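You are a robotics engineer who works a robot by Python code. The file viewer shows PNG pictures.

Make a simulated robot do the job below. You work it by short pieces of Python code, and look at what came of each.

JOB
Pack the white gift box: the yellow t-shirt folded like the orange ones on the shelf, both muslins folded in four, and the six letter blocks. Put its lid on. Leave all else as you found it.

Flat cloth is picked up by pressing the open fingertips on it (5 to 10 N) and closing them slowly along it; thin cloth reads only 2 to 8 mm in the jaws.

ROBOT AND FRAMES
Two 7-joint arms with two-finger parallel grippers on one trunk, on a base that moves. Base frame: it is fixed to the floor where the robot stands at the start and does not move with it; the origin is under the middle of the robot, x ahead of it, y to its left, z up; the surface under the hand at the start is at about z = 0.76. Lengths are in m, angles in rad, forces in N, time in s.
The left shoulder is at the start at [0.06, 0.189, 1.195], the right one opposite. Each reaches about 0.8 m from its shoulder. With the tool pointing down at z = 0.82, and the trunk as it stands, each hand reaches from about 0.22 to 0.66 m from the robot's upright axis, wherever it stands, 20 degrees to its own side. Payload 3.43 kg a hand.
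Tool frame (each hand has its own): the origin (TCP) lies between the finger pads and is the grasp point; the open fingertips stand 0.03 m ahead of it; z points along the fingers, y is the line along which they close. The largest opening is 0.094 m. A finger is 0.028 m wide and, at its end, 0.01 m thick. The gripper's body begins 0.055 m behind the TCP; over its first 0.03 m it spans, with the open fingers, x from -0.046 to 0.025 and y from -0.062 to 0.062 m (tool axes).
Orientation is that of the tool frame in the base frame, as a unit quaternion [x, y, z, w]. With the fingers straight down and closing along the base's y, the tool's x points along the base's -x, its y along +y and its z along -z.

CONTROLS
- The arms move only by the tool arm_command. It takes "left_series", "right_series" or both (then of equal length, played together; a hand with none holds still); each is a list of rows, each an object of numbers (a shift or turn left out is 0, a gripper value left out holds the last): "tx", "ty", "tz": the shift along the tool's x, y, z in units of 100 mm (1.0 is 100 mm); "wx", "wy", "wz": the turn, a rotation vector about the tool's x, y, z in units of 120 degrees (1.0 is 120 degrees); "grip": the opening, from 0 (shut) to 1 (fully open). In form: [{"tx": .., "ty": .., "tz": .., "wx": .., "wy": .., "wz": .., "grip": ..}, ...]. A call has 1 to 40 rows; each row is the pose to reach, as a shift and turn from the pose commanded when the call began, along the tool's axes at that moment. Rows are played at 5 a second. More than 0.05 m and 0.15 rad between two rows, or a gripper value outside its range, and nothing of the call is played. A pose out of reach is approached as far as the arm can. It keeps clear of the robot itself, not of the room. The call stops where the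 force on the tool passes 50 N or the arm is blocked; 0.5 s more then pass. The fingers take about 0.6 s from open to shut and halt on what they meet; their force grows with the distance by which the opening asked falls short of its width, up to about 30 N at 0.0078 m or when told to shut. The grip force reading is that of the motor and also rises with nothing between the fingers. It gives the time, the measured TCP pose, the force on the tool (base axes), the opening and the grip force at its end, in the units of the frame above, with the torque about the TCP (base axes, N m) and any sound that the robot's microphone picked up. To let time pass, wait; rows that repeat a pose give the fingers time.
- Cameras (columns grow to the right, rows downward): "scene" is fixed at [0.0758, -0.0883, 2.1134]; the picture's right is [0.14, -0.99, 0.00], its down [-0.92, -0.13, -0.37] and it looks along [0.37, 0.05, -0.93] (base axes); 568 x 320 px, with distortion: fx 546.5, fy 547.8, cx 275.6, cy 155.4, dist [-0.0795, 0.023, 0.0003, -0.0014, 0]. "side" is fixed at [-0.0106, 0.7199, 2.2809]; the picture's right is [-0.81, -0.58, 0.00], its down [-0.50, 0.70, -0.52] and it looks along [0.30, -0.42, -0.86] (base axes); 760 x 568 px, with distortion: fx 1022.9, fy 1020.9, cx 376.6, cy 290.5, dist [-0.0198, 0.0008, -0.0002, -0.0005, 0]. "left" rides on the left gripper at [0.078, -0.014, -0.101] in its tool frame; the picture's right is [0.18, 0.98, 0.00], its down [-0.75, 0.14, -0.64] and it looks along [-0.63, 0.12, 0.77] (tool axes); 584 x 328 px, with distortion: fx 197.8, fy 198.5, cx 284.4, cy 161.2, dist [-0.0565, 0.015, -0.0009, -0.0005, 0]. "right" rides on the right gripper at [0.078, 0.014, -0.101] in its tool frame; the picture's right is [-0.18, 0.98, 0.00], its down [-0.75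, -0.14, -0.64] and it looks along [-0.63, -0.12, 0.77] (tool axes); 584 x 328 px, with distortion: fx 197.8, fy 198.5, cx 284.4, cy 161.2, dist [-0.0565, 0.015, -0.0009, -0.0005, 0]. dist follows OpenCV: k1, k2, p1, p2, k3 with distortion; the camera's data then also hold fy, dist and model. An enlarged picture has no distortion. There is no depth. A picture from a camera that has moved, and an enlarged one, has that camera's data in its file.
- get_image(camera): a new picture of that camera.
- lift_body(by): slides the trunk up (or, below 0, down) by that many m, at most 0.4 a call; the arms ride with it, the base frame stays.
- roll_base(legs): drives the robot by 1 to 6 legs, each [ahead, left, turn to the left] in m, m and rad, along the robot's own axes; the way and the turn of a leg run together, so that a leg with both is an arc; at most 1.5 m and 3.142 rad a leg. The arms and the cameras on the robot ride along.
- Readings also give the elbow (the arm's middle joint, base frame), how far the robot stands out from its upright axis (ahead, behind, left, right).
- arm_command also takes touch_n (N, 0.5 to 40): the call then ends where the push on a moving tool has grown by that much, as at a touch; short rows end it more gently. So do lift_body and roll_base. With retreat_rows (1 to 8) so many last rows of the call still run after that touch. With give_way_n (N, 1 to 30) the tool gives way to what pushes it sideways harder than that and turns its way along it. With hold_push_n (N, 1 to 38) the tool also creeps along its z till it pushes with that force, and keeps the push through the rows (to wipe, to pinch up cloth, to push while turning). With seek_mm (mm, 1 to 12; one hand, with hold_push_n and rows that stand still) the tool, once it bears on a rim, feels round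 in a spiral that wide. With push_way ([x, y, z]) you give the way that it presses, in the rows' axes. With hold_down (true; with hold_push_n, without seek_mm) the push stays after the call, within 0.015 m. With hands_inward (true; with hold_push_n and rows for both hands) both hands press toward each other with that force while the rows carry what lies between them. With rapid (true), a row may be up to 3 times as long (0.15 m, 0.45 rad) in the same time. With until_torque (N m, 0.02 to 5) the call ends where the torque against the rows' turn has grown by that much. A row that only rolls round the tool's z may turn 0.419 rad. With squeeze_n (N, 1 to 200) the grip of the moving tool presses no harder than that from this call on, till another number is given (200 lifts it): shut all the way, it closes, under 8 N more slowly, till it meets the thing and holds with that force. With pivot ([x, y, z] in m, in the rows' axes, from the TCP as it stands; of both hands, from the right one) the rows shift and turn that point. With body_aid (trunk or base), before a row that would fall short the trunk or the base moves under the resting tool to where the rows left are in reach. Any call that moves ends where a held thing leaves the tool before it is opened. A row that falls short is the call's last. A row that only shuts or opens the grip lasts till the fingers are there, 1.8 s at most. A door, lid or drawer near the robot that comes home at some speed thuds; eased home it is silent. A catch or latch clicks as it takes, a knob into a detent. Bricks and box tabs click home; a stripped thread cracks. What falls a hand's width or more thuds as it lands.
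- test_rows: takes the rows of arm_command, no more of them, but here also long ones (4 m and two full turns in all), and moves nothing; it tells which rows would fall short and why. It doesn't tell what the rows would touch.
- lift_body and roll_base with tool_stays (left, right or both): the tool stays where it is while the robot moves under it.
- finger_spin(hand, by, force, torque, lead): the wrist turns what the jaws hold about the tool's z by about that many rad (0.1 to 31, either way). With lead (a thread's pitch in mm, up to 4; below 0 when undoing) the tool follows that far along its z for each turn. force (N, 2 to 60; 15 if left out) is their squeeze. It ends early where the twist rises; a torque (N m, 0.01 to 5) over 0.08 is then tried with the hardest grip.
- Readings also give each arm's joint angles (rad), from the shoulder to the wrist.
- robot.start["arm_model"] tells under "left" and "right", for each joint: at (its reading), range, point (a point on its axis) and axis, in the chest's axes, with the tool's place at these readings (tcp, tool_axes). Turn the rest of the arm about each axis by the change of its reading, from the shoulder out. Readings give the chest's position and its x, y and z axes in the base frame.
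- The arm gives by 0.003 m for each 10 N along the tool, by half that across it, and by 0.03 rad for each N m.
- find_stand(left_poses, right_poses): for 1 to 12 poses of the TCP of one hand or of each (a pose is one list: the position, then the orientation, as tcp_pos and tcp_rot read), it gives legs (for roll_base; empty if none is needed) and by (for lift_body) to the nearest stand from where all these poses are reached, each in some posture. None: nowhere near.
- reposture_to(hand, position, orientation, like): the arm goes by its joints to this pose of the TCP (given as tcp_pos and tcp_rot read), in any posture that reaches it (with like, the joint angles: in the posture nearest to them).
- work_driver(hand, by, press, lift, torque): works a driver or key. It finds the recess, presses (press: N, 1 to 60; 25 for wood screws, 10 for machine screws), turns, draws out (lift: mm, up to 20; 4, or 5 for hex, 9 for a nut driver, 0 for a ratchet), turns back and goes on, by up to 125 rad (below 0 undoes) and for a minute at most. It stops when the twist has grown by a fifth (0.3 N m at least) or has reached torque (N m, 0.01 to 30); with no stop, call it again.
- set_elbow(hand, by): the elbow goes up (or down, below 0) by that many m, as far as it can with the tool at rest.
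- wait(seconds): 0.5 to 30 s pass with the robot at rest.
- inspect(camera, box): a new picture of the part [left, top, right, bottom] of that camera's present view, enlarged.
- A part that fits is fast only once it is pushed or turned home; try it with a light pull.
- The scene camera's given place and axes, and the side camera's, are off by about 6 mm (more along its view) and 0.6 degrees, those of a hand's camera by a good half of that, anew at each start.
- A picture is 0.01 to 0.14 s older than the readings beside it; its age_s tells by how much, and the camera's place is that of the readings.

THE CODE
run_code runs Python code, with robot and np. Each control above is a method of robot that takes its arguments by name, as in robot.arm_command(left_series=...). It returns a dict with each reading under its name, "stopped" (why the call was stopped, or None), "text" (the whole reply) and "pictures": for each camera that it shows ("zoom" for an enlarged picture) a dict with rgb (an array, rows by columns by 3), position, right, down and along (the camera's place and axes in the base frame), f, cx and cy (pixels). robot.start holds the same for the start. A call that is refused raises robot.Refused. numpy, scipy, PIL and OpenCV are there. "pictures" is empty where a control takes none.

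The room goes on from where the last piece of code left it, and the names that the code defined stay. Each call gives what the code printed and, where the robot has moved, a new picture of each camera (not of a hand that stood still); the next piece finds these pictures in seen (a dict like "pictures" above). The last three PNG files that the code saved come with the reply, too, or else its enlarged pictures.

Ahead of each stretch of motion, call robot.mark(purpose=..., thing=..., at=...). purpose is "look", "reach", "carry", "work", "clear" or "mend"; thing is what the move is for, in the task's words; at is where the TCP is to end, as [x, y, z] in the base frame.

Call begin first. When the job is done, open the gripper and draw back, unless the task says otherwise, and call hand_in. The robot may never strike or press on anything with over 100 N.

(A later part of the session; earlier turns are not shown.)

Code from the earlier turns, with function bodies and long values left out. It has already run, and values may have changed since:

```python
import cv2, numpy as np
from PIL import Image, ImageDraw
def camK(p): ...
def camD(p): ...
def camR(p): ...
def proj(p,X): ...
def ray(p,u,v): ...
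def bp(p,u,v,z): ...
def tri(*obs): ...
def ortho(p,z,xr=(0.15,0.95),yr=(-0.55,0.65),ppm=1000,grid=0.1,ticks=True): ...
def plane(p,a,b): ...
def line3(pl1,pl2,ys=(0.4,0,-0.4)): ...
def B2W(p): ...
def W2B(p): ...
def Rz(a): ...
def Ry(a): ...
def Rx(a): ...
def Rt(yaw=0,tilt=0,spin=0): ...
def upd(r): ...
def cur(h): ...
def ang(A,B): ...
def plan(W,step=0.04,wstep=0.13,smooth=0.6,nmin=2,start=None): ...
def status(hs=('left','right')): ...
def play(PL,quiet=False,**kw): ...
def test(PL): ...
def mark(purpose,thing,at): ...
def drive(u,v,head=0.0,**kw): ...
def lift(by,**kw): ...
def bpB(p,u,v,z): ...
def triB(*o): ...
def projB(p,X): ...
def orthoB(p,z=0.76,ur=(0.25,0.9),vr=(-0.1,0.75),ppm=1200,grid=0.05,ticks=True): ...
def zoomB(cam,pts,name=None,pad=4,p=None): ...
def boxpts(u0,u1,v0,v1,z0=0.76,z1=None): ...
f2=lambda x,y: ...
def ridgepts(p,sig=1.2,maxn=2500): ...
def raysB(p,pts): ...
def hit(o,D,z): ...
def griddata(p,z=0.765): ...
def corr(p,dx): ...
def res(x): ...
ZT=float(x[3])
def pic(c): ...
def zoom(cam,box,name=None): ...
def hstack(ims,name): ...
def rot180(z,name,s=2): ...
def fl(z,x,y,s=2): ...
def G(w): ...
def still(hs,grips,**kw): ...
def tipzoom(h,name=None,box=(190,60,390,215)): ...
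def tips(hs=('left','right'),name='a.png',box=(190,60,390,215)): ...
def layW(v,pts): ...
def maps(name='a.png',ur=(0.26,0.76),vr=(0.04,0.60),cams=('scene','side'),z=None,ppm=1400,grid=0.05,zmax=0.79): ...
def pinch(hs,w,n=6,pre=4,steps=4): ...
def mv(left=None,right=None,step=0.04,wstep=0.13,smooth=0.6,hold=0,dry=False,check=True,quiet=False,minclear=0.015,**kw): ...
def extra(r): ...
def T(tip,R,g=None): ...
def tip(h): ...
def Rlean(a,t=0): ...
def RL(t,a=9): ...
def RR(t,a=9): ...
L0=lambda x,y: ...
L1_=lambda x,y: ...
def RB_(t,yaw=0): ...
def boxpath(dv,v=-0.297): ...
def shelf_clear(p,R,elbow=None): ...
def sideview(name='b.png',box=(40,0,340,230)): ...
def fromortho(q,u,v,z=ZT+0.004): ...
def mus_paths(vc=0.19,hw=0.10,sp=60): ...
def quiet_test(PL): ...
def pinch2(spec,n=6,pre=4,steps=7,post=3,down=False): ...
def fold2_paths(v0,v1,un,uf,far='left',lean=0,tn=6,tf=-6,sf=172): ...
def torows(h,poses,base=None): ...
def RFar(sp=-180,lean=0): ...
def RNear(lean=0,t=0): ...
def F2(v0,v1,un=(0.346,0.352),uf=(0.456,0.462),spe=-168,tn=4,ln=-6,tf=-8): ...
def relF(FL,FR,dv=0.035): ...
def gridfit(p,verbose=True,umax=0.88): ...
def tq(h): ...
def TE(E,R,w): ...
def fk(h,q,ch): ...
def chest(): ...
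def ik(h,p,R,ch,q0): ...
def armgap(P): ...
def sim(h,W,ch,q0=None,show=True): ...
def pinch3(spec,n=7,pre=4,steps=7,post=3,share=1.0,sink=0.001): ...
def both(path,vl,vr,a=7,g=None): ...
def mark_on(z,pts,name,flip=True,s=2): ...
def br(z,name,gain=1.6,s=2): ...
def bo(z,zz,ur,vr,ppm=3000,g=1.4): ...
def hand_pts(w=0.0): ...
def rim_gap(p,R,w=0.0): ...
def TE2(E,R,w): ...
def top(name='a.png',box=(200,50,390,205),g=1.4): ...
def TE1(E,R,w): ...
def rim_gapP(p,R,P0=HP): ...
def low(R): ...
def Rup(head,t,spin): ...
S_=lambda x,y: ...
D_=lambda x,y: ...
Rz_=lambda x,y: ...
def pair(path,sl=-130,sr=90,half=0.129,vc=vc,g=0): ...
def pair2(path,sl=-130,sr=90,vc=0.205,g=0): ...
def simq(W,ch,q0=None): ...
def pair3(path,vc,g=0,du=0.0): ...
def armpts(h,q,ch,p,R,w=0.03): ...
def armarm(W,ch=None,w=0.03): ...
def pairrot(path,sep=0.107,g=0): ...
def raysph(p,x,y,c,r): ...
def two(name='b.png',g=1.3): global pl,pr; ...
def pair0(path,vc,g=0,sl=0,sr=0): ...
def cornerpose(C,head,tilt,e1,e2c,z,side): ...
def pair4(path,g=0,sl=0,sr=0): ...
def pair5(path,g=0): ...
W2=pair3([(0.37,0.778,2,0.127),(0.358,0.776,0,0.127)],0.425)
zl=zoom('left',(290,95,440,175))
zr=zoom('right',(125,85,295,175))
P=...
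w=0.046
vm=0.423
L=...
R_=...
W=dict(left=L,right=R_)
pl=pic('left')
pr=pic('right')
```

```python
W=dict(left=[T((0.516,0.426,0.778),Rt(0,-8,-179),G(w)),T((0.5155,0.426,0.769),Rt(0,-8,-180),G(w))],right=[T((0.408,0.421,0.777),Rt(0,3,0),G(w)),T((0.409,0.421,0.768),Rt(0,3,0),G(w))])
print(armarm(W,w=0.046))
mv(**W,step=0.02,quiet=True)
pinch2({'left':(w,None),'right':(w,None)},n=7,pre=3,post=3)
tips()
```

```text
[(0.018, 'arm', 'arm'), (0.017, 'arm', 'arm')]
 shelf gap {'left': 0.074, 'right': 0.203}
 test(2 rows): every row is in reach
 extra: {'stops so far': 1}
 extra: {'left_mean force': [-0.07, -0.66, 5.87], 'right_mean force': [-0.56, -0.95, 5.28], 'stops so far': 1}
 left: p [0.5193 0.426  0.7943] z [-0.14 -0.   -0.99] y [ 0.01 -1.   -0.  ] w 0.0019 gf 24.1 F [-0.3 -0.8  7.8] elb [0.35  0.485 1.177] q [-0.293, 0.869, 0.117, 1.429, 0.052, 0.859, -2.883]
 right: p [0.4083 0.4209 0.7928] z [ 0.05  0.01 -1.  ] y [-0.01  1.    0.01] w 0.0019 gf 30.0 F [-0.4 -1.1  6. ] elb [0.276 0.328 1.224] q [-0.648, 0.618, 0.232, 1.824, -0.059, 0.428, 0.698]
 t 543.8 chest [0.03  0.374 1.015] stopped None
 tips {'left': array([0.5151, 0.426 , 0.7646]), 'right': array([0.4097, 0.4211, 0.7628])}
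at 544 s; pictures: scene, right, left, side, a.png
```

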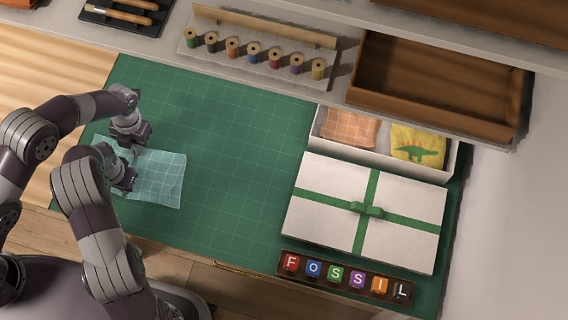

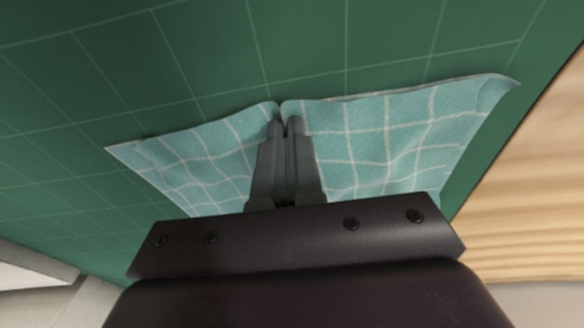

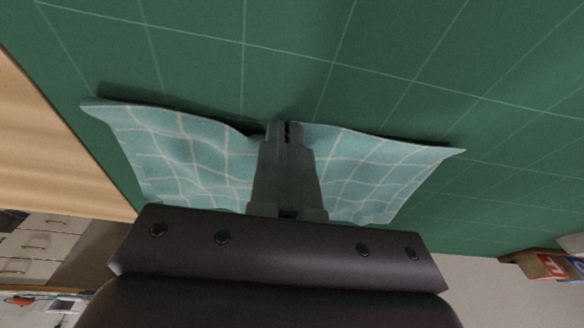

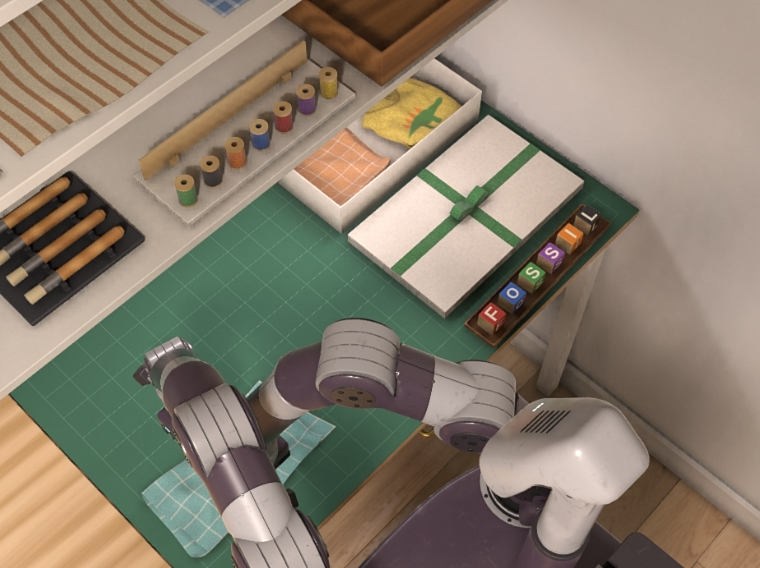

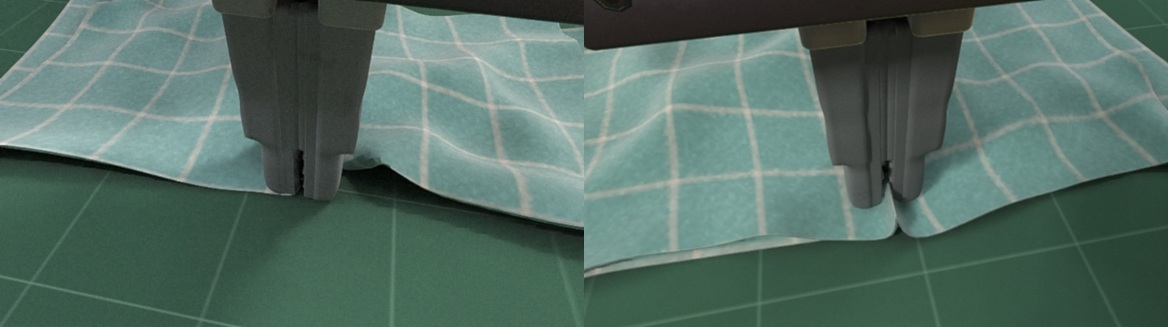

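```python
(pl_,Rl_),(pr_,Rr_)=cur('left'),cur('right')
mark('work','teal muslin',(0.46,0.42,0.95))
mv(left=[(pl_+[0,0,0.018],Rl_,0)],right=[(pr_+[0,0,0.018],Rr_,0)],step=0.008,hold=1)
zl=zoom('left',(220,70,350,170));zr=zoom('right',(220,70,350,170));br(zl,'a.png',1.3);br(zr,'b.png',1.3)
```

```text
shelf gap {'left': 0.071, 'right': 0.197}
 test(5 rows): every row is in reach
 extra: {'stops so far': 1}
 left: p [0.5186 0.4264 0.8096] z [-0.14  0.   -0.99] y [ 0. -1. -0.] w 0.0019 gf 24.1 F [0.1 0.4 0.7] elb [0.345 0.487 1.187] q [-0.295, 0.838, 0.108, 1.442, 0.049, 0.892, -2.878]
 right: p [0.4077 0.4207 0.8082] z [ 0.05  0.   -1.  ] y [-0.01  1.    0.  ] w 0.0019 gf 30.4 F [ 0.  -0.8 -0.2] elb [0.269 0.323 1.234] q [-0.649, 0.579, 0.22, 1.84, -0.059, 0.461, 0.698]
 t 545.2 chest [0.031 0.374 1.015] stopped None
at 545 s; pictures: scene, right, left, side, a.png, b.png
```

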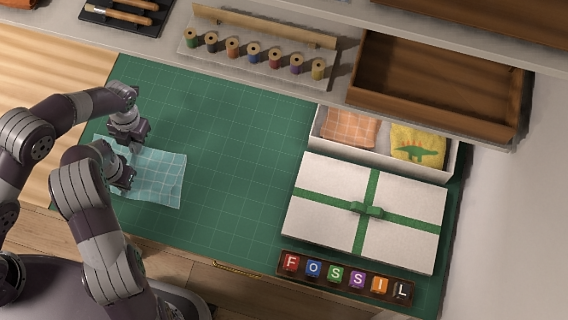

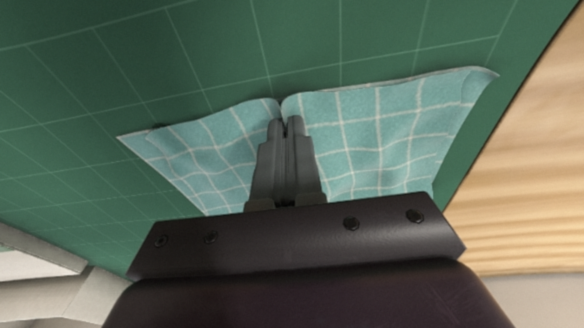

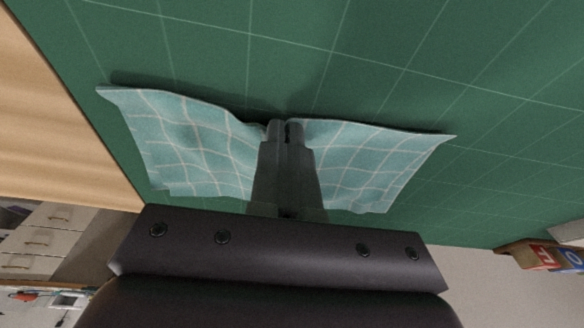

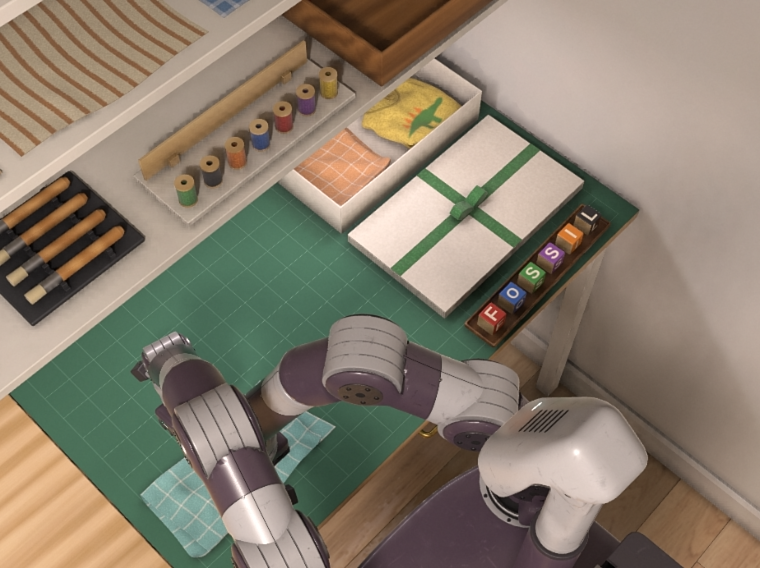

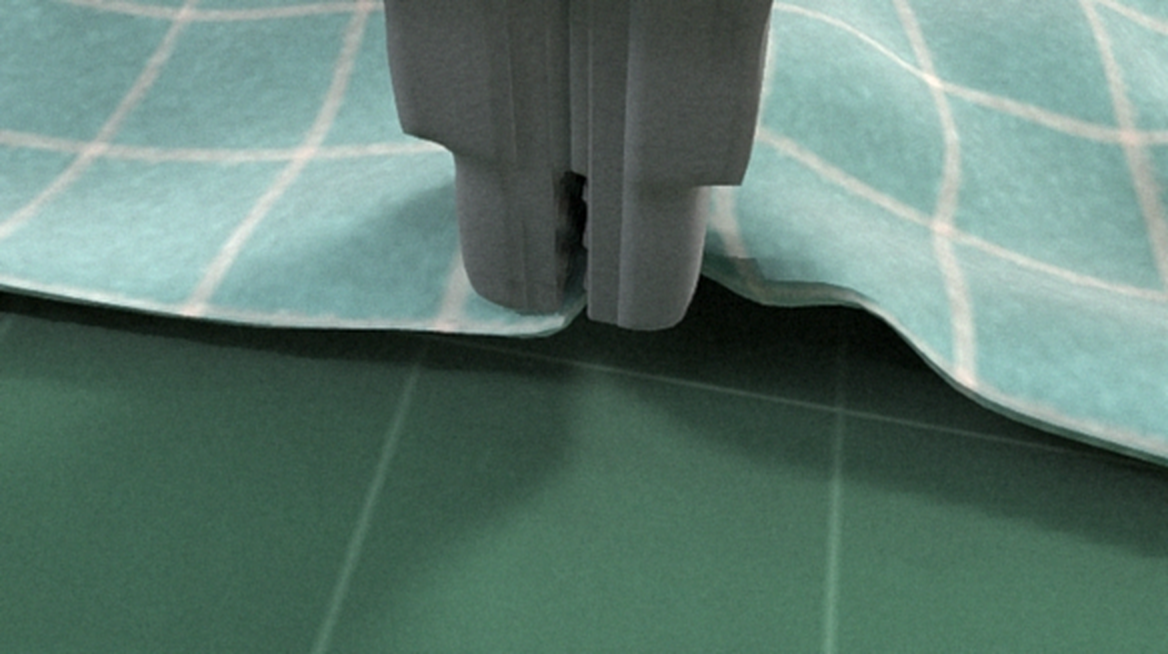

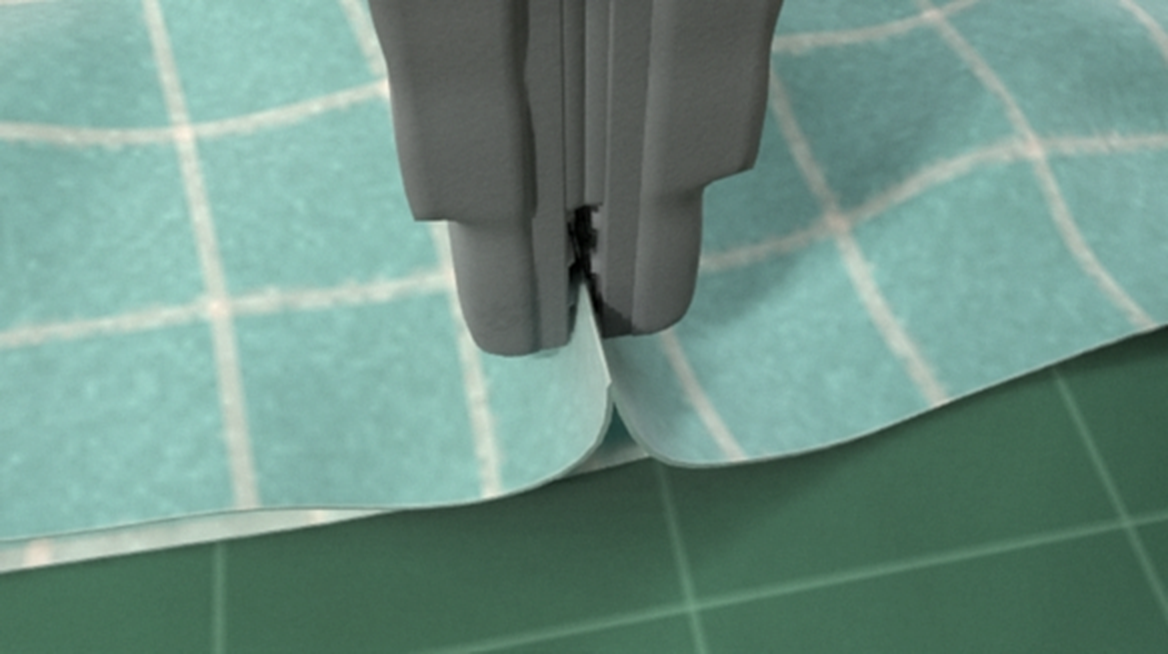

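```python
print('lower hem',bpB(*fl(zr,610,465),ZT+0.001).round(4),bpB(*fl(zr,350,518),ZT+0.001).round(4),bpB(*fl(zr,40,565),ZT+0.001).round(4))
mark('mend','teal muslin',(0.40,0.421,0.80))
Rq=Rt(0,3,0)
mv(left=[T((0.5152,0.426,0.7675),Rl_,0),T((0.5152,0.426,0.767),Rl_,0),T((0.5152,0.426,0.767),Rl_,0),T((0.5152,0.426,0.767),Rl_,0)],
   right=[T((0.4095,0.421,0.7625),Rq,0),T((0.4095,0.421,0.762),Rq,G(0.046)),T((0.407,0.421,0.772),Rt(0,6,0),G(0.05)),T((0.402,0.421,0.779),Rt(0,11,0),G(0.054))],step=0.008,smooth=0)
pr=pic('right');zr=zoom('right',(215,60,385,160));br(zr,'b.png',1.3)
bo(zr,ZT+0.001,(0.37,0.42),(0.36,0.49),9000,1.2).save('a.png')
```

```text
lower hem [0.3888 0.4192 0.7655] [0.3881 0.4489 0.7655] [0.389  0.4826 0.7655]
 shelf gap {'left': 0.075, 'right': 0.2}
 test(8 rows): every row is in reach
 extra: {'stops so far': 1}
 left: p [0.5195 0.4257 0.7967] z [-0.13 -0.   -0.99] y [ 0.01 -1.    0.  ] w 0.0019 gf 24.4 F [0.3 0.3 1.1] elb [0.348 0.485 1.18 ] q [-0.295, 0.855, 0.122, 1.438, 0.054, 0.853, -2.883]
 right: p [0.3963 0.4213 0.8078] z [ 0.19  0.   -0.98] y [0. 1. 0.] w 0.0528 gf 0.1 F [-0.  -0.7 -0.2] elb [0.248 0.326 1.242] q [-0.723, 0.483, 0.318, 1.916, -0.435, 0.305, 1.136]
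 t 547.8 chest [0.031 0.374 1.015] stopped None
at 548 s; pictures: scene, right, left, side, b.png, a.png
```

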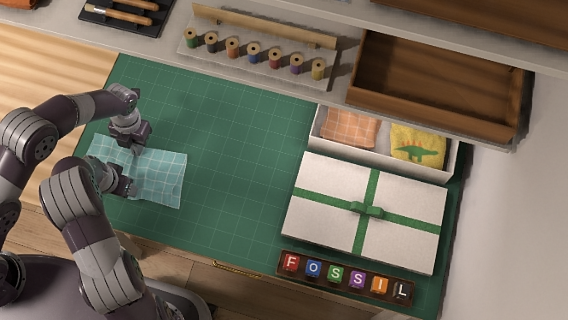

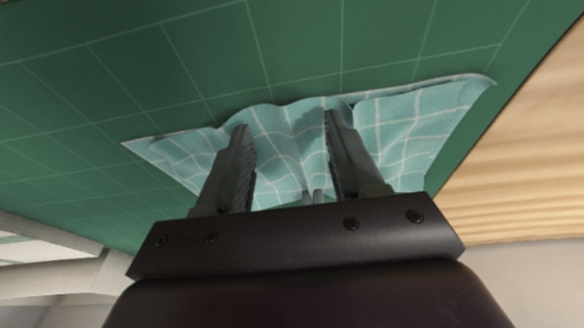

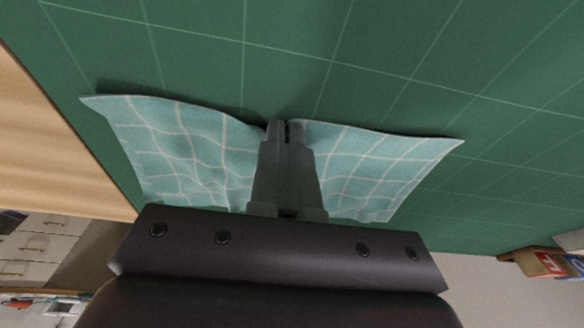

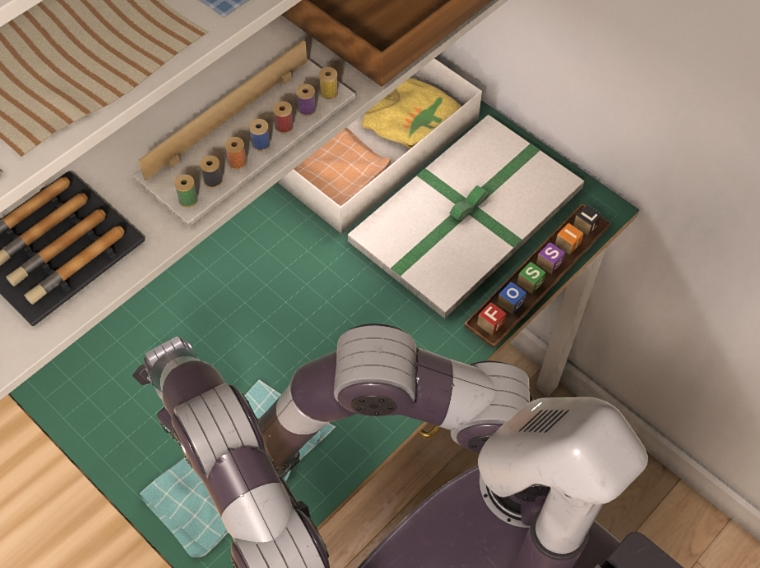

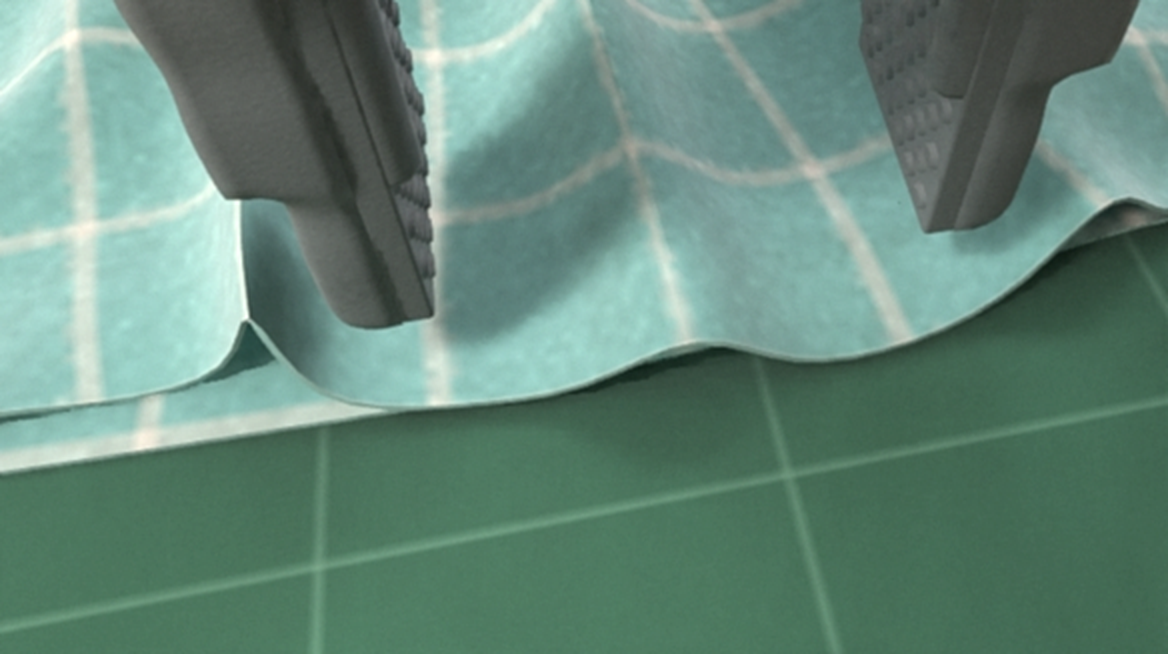

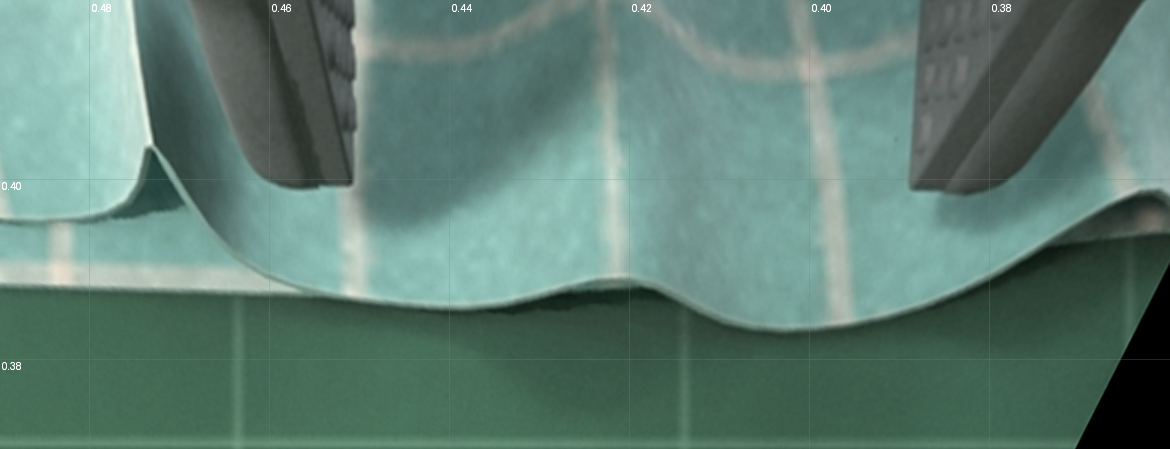

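```python
w2=0.05
Rq=Rt(0,1,0)
Wr=[T((0.39,0.423,0.776),Rt(0,5,0),G(w2)),T((0.384,0.423,0.766),Rq,G(w2))]
print(armarm(dict(left=[cur('left')]*2,right=[Wr[1],T((0.408,0.423,0.763),Rq)]),w=w2))
mv(right=Wr,step=0.012,quiet=True)
p,R=cur('right');d=R.T@np.array([1.,0,0])
rows=[{'grip':G(w2)}]*3+[{'tx':float(d[0]*s*10),'ty':float(d[1]*s*10),'tz':float(d[2]*s*10),'grip':G(w2)} for s in(0.004,0.009,0.014,0.019,0.023,0.024)]
r=upd(robot.arm_command(right_series=rows,hold_push_n=4));extra(r);status();print(tip('right'))
pr=pic('right');zr=zoom('right',(215,60,385,160));br(zr,'b.png',1.3)
bo(zr,ZT+0.001,(0.37,0.42),(0.36,0.49),9000,1.2).save('a.png')
```

```text
[(0.018, 'arm', 'arm'), (0.016, 'arm', 'arm')]
 shelf gap {'right': 0.22}
 test(3 rows): every row is in reach
 extra: {'stops so far': 1}
 extra: {'stops so far': 1}
 left: p [0.5193 0.4257 0.7968] z [-0.13 -0.   -0.99] y [ 0.01 -1.    0.  ] w 0.0019 gf 23.7 F [0.3 0.5 1.2] elb [0.348 0.485 1.18 ] q [-0.295, 0.857, 0.12, 1.438, 0.056, 0.853, -2.883]
 right: p [0.4069 0.4229 0.792 ] z [ 0.02 -0.   -1.  ] y [-0.01  1.   -0.  ] w 0.0497 gf 0.0 F [-2.2 -1.   5.3] elb [0.278 0.329 1.222] q [-0.648, 0.634, 0.222, 1.805, -0.028, 0.468, 0.67]
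 t 550.8 chest [0.031 0.374 1.016] stopped None
[0.40738458 0.42286039 0.76200408]
at 551 s; pictures: scene, right, side, b.png, a.png
```

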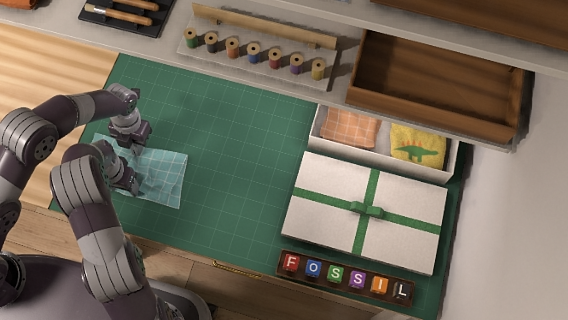

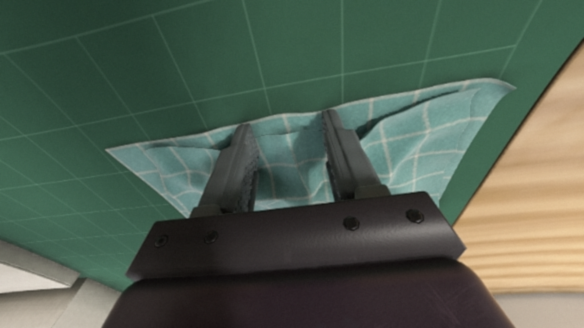

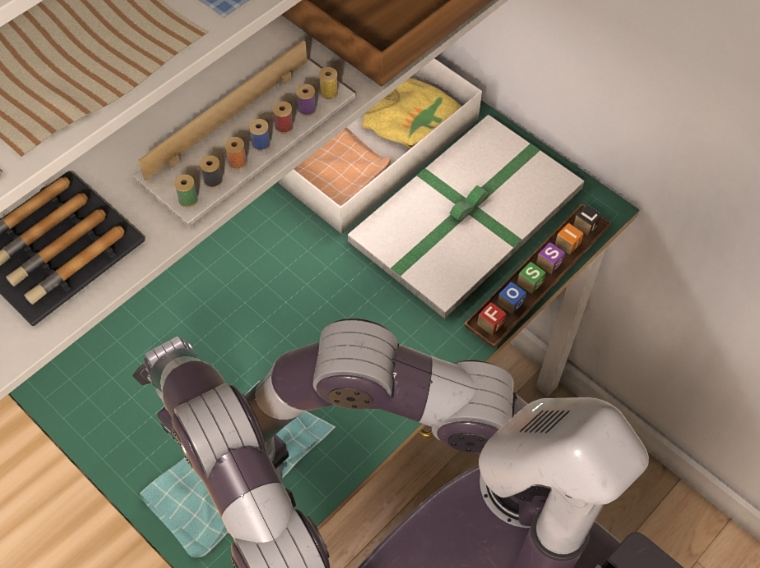

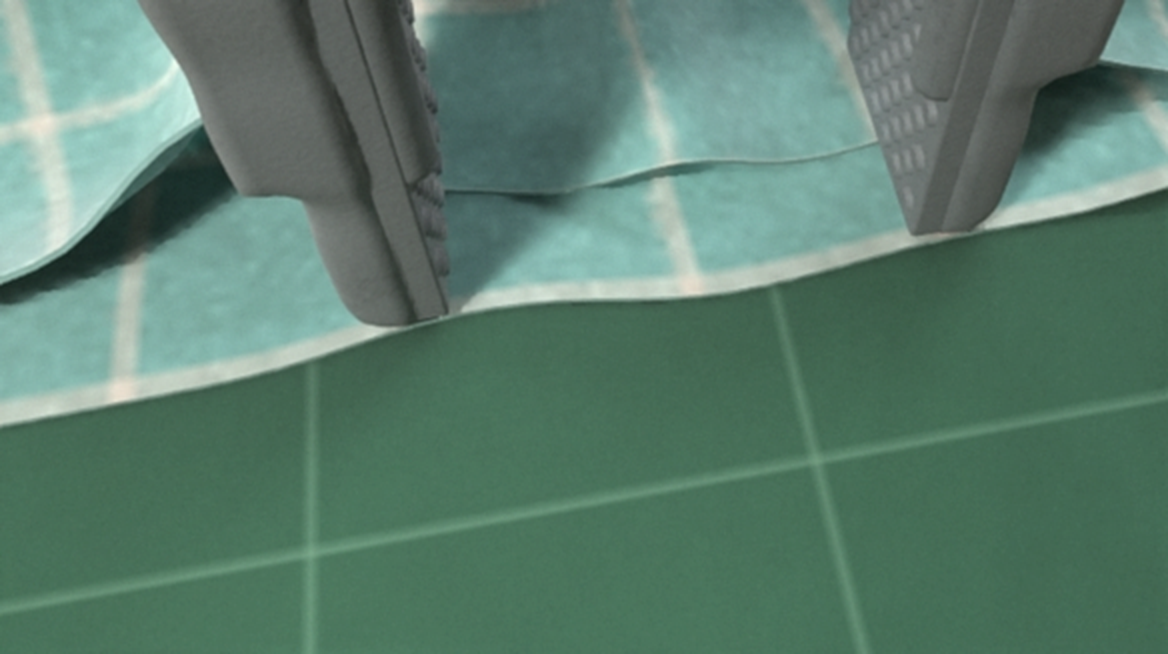

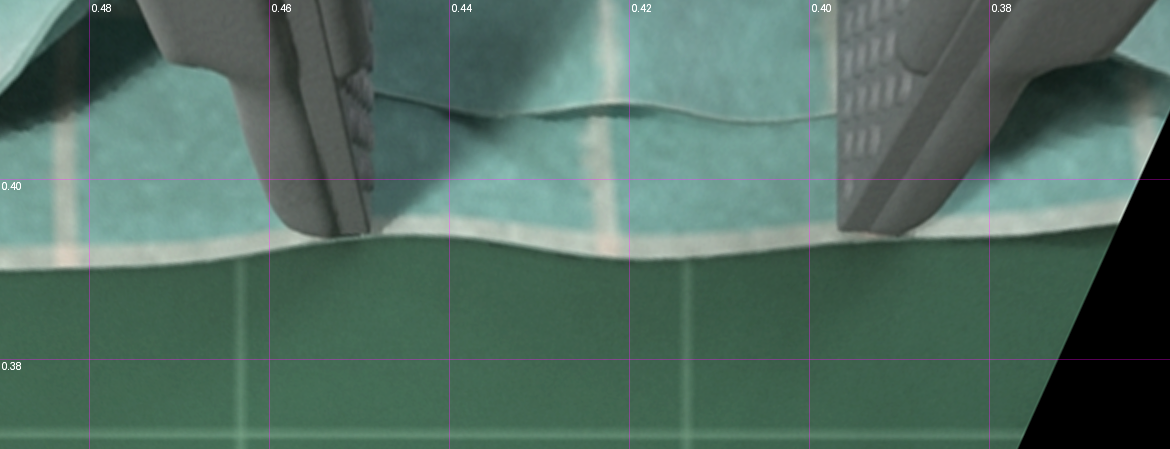

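```python
mv(right=[T((0.4095,0.423,0.7625),Rt(0,4,0),G(w2)),T((0.4105,0.423,0.7635),Rt(0,9,0),G(w2))],step=0.01,wstep=0.07,quiet=True)
pinch2({'right':(w2,None)},n=7,pre=2,post=3)
zr=zoom('right',(220,70,350,170));br(zr,'b.png',1.3)
```

```text
shelf gap {'right': 0.204}
 test(4 rows): every row is in reach
 extra: {'stops so far': 1}
 extra: {'left_mean force': [0.43, 0.22, 1.22], 'right_mean force': [-1.01, 0.17, 7.04], 'stops so far': 1}
 right: p [0.4065 0.4236 0.7934] z [ 0.16  0.   -0.99] y [0.01 1.   0.  ] w 0.0086 gf 5.1 F [-1.1  0.4  7.3] elb [0.263 0.331 1.229] q [-0.695, 0.56, 0.29, 1.869, -0.339, 0.311, 1.021]
 t 559.5 chest [0.03  0.375 1.016] stopped None
 tips {'right': array([0.4114, 0.4237, 0.7638])}
at 560 s; pictures: scene, right, side, b.png
```

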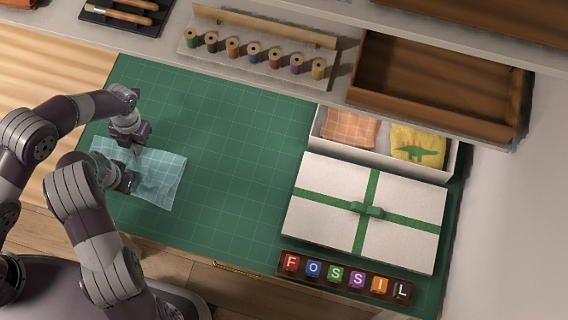

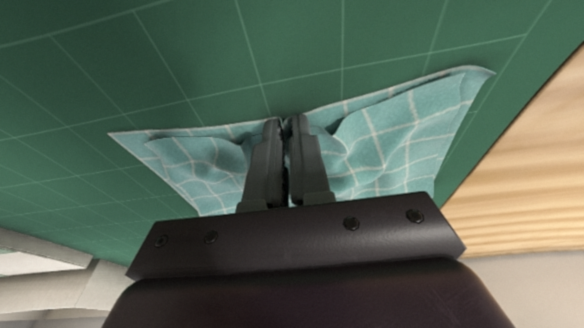

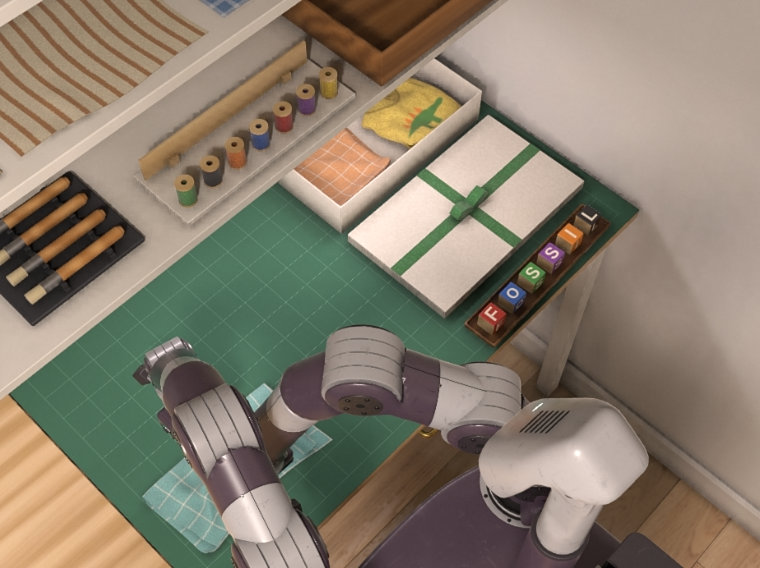

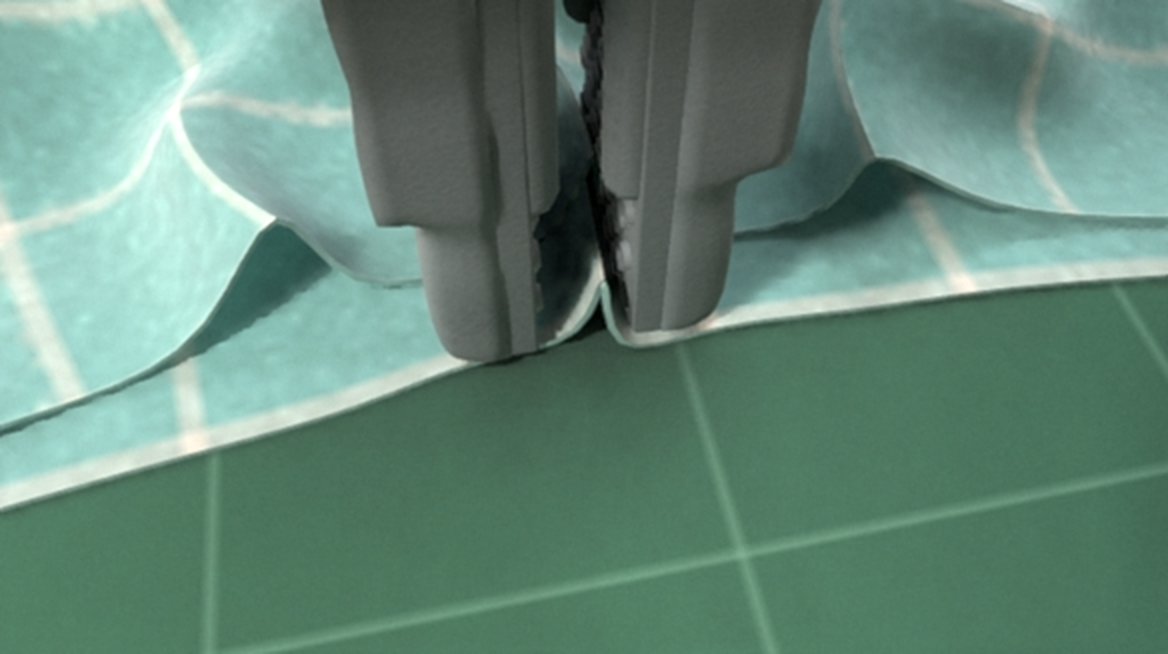

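```python
(pl_,Rl_),(pr_,Rr_)=cur('left'),cur('right')
mark('work','teal muslin',(0.46,0.42,0.95))
PL={'left':[(pl_,Rl_,0)]*4+[(pl_+[0,0,z],Rl_,0) for z in(0.004,0.01,0.016,0.016)],'right':[(pr_+[0,0,z],Rr_,0) for z in(0.0015,0.003,0.004,0.004,0.008,0.014,0.02,0.02)]}
play(PL)
zr=zoom('right',(220,70,350,170));br(zr,'b.png',1.3)
```

```text
extra: {'stops so far': 1}
 left: p [0.5198 0.4261 0.8127] z [-0.13 -0.   -0.99] y [ 0.01 -1.    0.  ] w 0.0019 gf 24.4 F [0.4 0.3 0.5] elb [0.343 0.487 1.19 ] q [-0.293, 0.826, 0.112, 1.445, 0.052, 0.885, -2.882]
 right: p [0.4065 0.4233 0.8116] z [ 0.16  0.   -0.99] y [0.01 1.   0.  ] w 0.0031 gf 23.4 F [-0.2 -0.7 -0.5] elb [0.255 0.325 1.241] q [-0.696, 0.522, 0.267, 1.885, -0.3, 0.358, 0.981]
 t 561.4 chest [0.031 0.375 1.016] stopped None
at 561 s; pictures: scene, right, left, side, b.png
```

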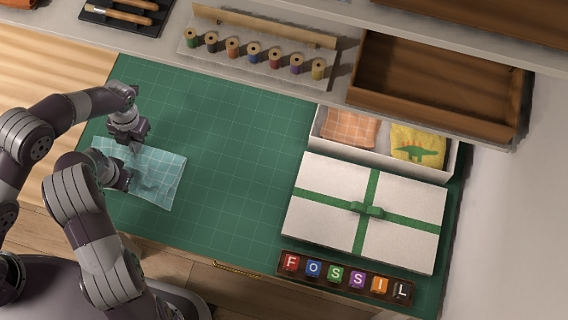

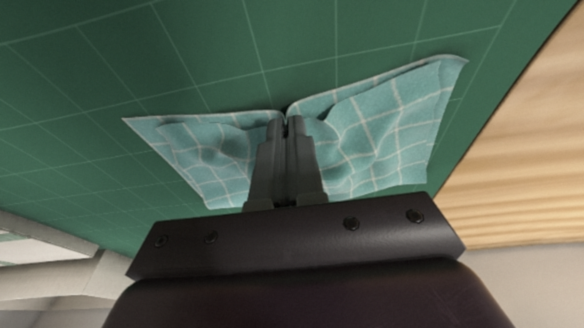

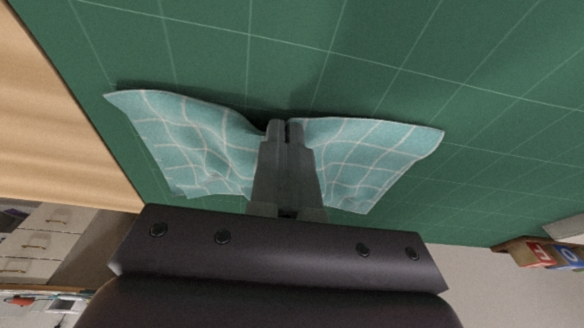

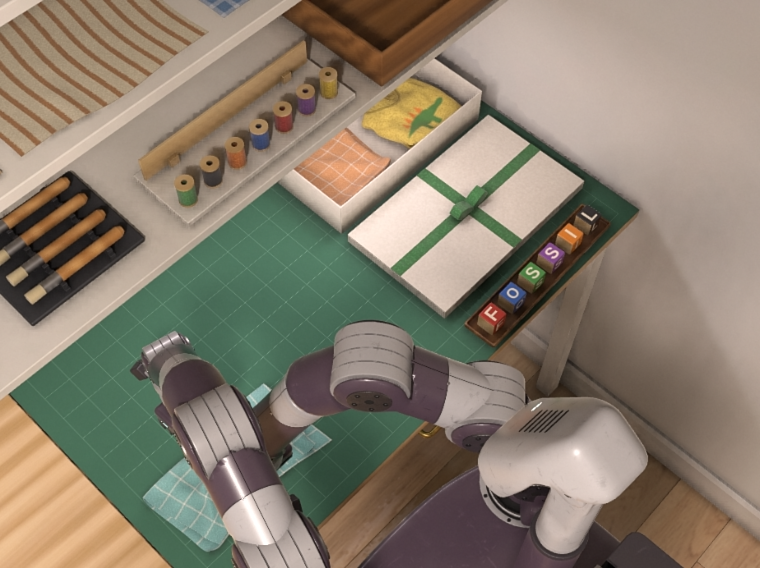

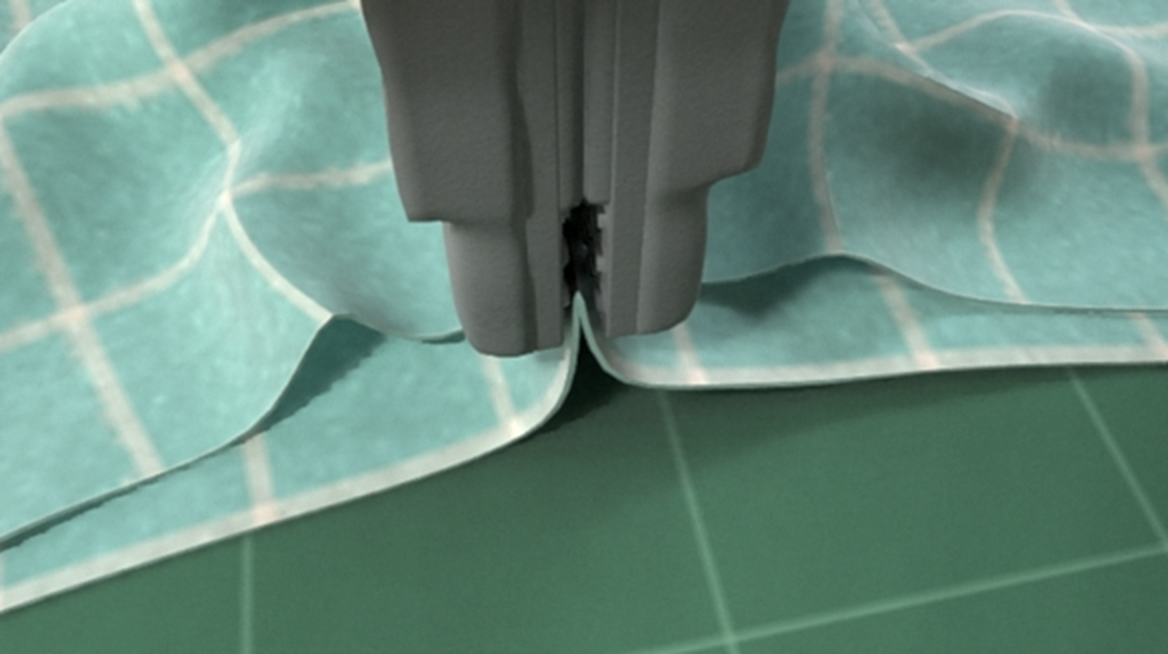

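```python
UP=[(0.46,0.4245,0.815,1,1,7.5),(0.452,0.4245,0.86,2,6,7),(0.45,0.42,0.905,7,10,6.5),(0.462,0.405,0.93,30,13,6.5),(0.49,0.375,0.95,62,15,6.5),(0.53,0.34,0.96,90,17,7)]
W=pairrot(UP,sep=0.104)
W['left'][-1]=T((0.53,0.34+0.051,0.96),RL(17,7),0);W['right'][-1]=T((0.53,0.34-0.051,0.96),RR(17,7),0)
simq(W,chest());print(armarm(W,w=0.0))
mark('work','teal muslin',(0.52,0.34,0.989))
mv(**W,step=0.025)
z1=zoomB('side',boxpts(0.45,0.62,0.24,0.45,0.80,0.98));z2=zoomB('scene',boxpts(0.45,0.62,0.24,0.45,0.80,0.98))
hstack([Image.fromarray(z['rgb']) for z in(z1,z2)],'a.png')
zl=zoom('left',(190,20,390,180));zr=zoom('right',(190,20,390,180))
hstack([Image.fromarray(np.clip(z['rgb'][::-1,::-1]*1.2,0,255).astype(np.uint8)).resize((876,492),Image.LANCZOS) for z in(zl,zr)],'b.png')
```

```text
left q6 [np.float64(0.92), np.float64(0.86), np.float64(0.86), np.float64(0.82), np.float64(0.77), np.float64(0.7)] q4 [np.float64(1.48), np.float64(1.61), np.float64(1.67), np.float64(1.71), np.float64(1.74), np.float64(1.71)] q7 [np.float64(-2.86), np.float64(-2.8), np.float64(-2.69), np.float64(-2.34), np.float64(-1.8), np.float64(-1.19)] err 0.0 gap 0.038
right q6 [np.float64(0.45), np.float64(0.49), np.float64(0.55), np.float64(0.51), np.float64(0.55), np.float64(0.67)] q4 [np.float64(1.9), np.float64(1.97), np.float64(2.03), np.float64(2.1), np.float64(2.02), np.float64(1.81)] q7 [np.float64(0.87), np.float64(0.98), np.float64(0.91), np.float64(0.32), np.float64(-0.69), np.float64(-1.41)] err 0.0 gap 0.062
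[(0.025, 'arm', 'arm'), (0.034, 'hand', 'hand'), (0.032, 'hand', 'hand'), (0.032, 'hand', 'hand'), (0.032, 'hand', 'hand'), (0.029, 'hand', 'hand')]
 shelf gap {'left': 0.037, 'right': 0.062}
 test(18 rows): every row is in reach
 extra: {'stops so far': 1}
 left: p [0.5213 0.394  0.9886] z [ 0.29 -0.12 -0.95] y [0.96 0.03 0.29] w 0.0019 gf 24.8 F [0.2 0.4 0.4] elb [0.228 0.509 1.296] q [-0.372, 0.337, 0.087, 1.698, 0.012, 0.696, -1.197]
 right: p [0.5222 0.2874 0.9873] z [ 0.29  0.11 -0.95] y [-0.96  0.04 -0.29] w 0.0031 gf 23.2 F [-0.4 -0.4 -0.1] elb [0.221 0.214 1.305] q [-0.208, 0.309, 0.04, 1.812, 0.08, 0.668, -1.396]
 t 566.0 chest [0.031 0.374 1.016] stopped None
at 567 s; pictures: scene, right, left, side, a.png, b.png
```

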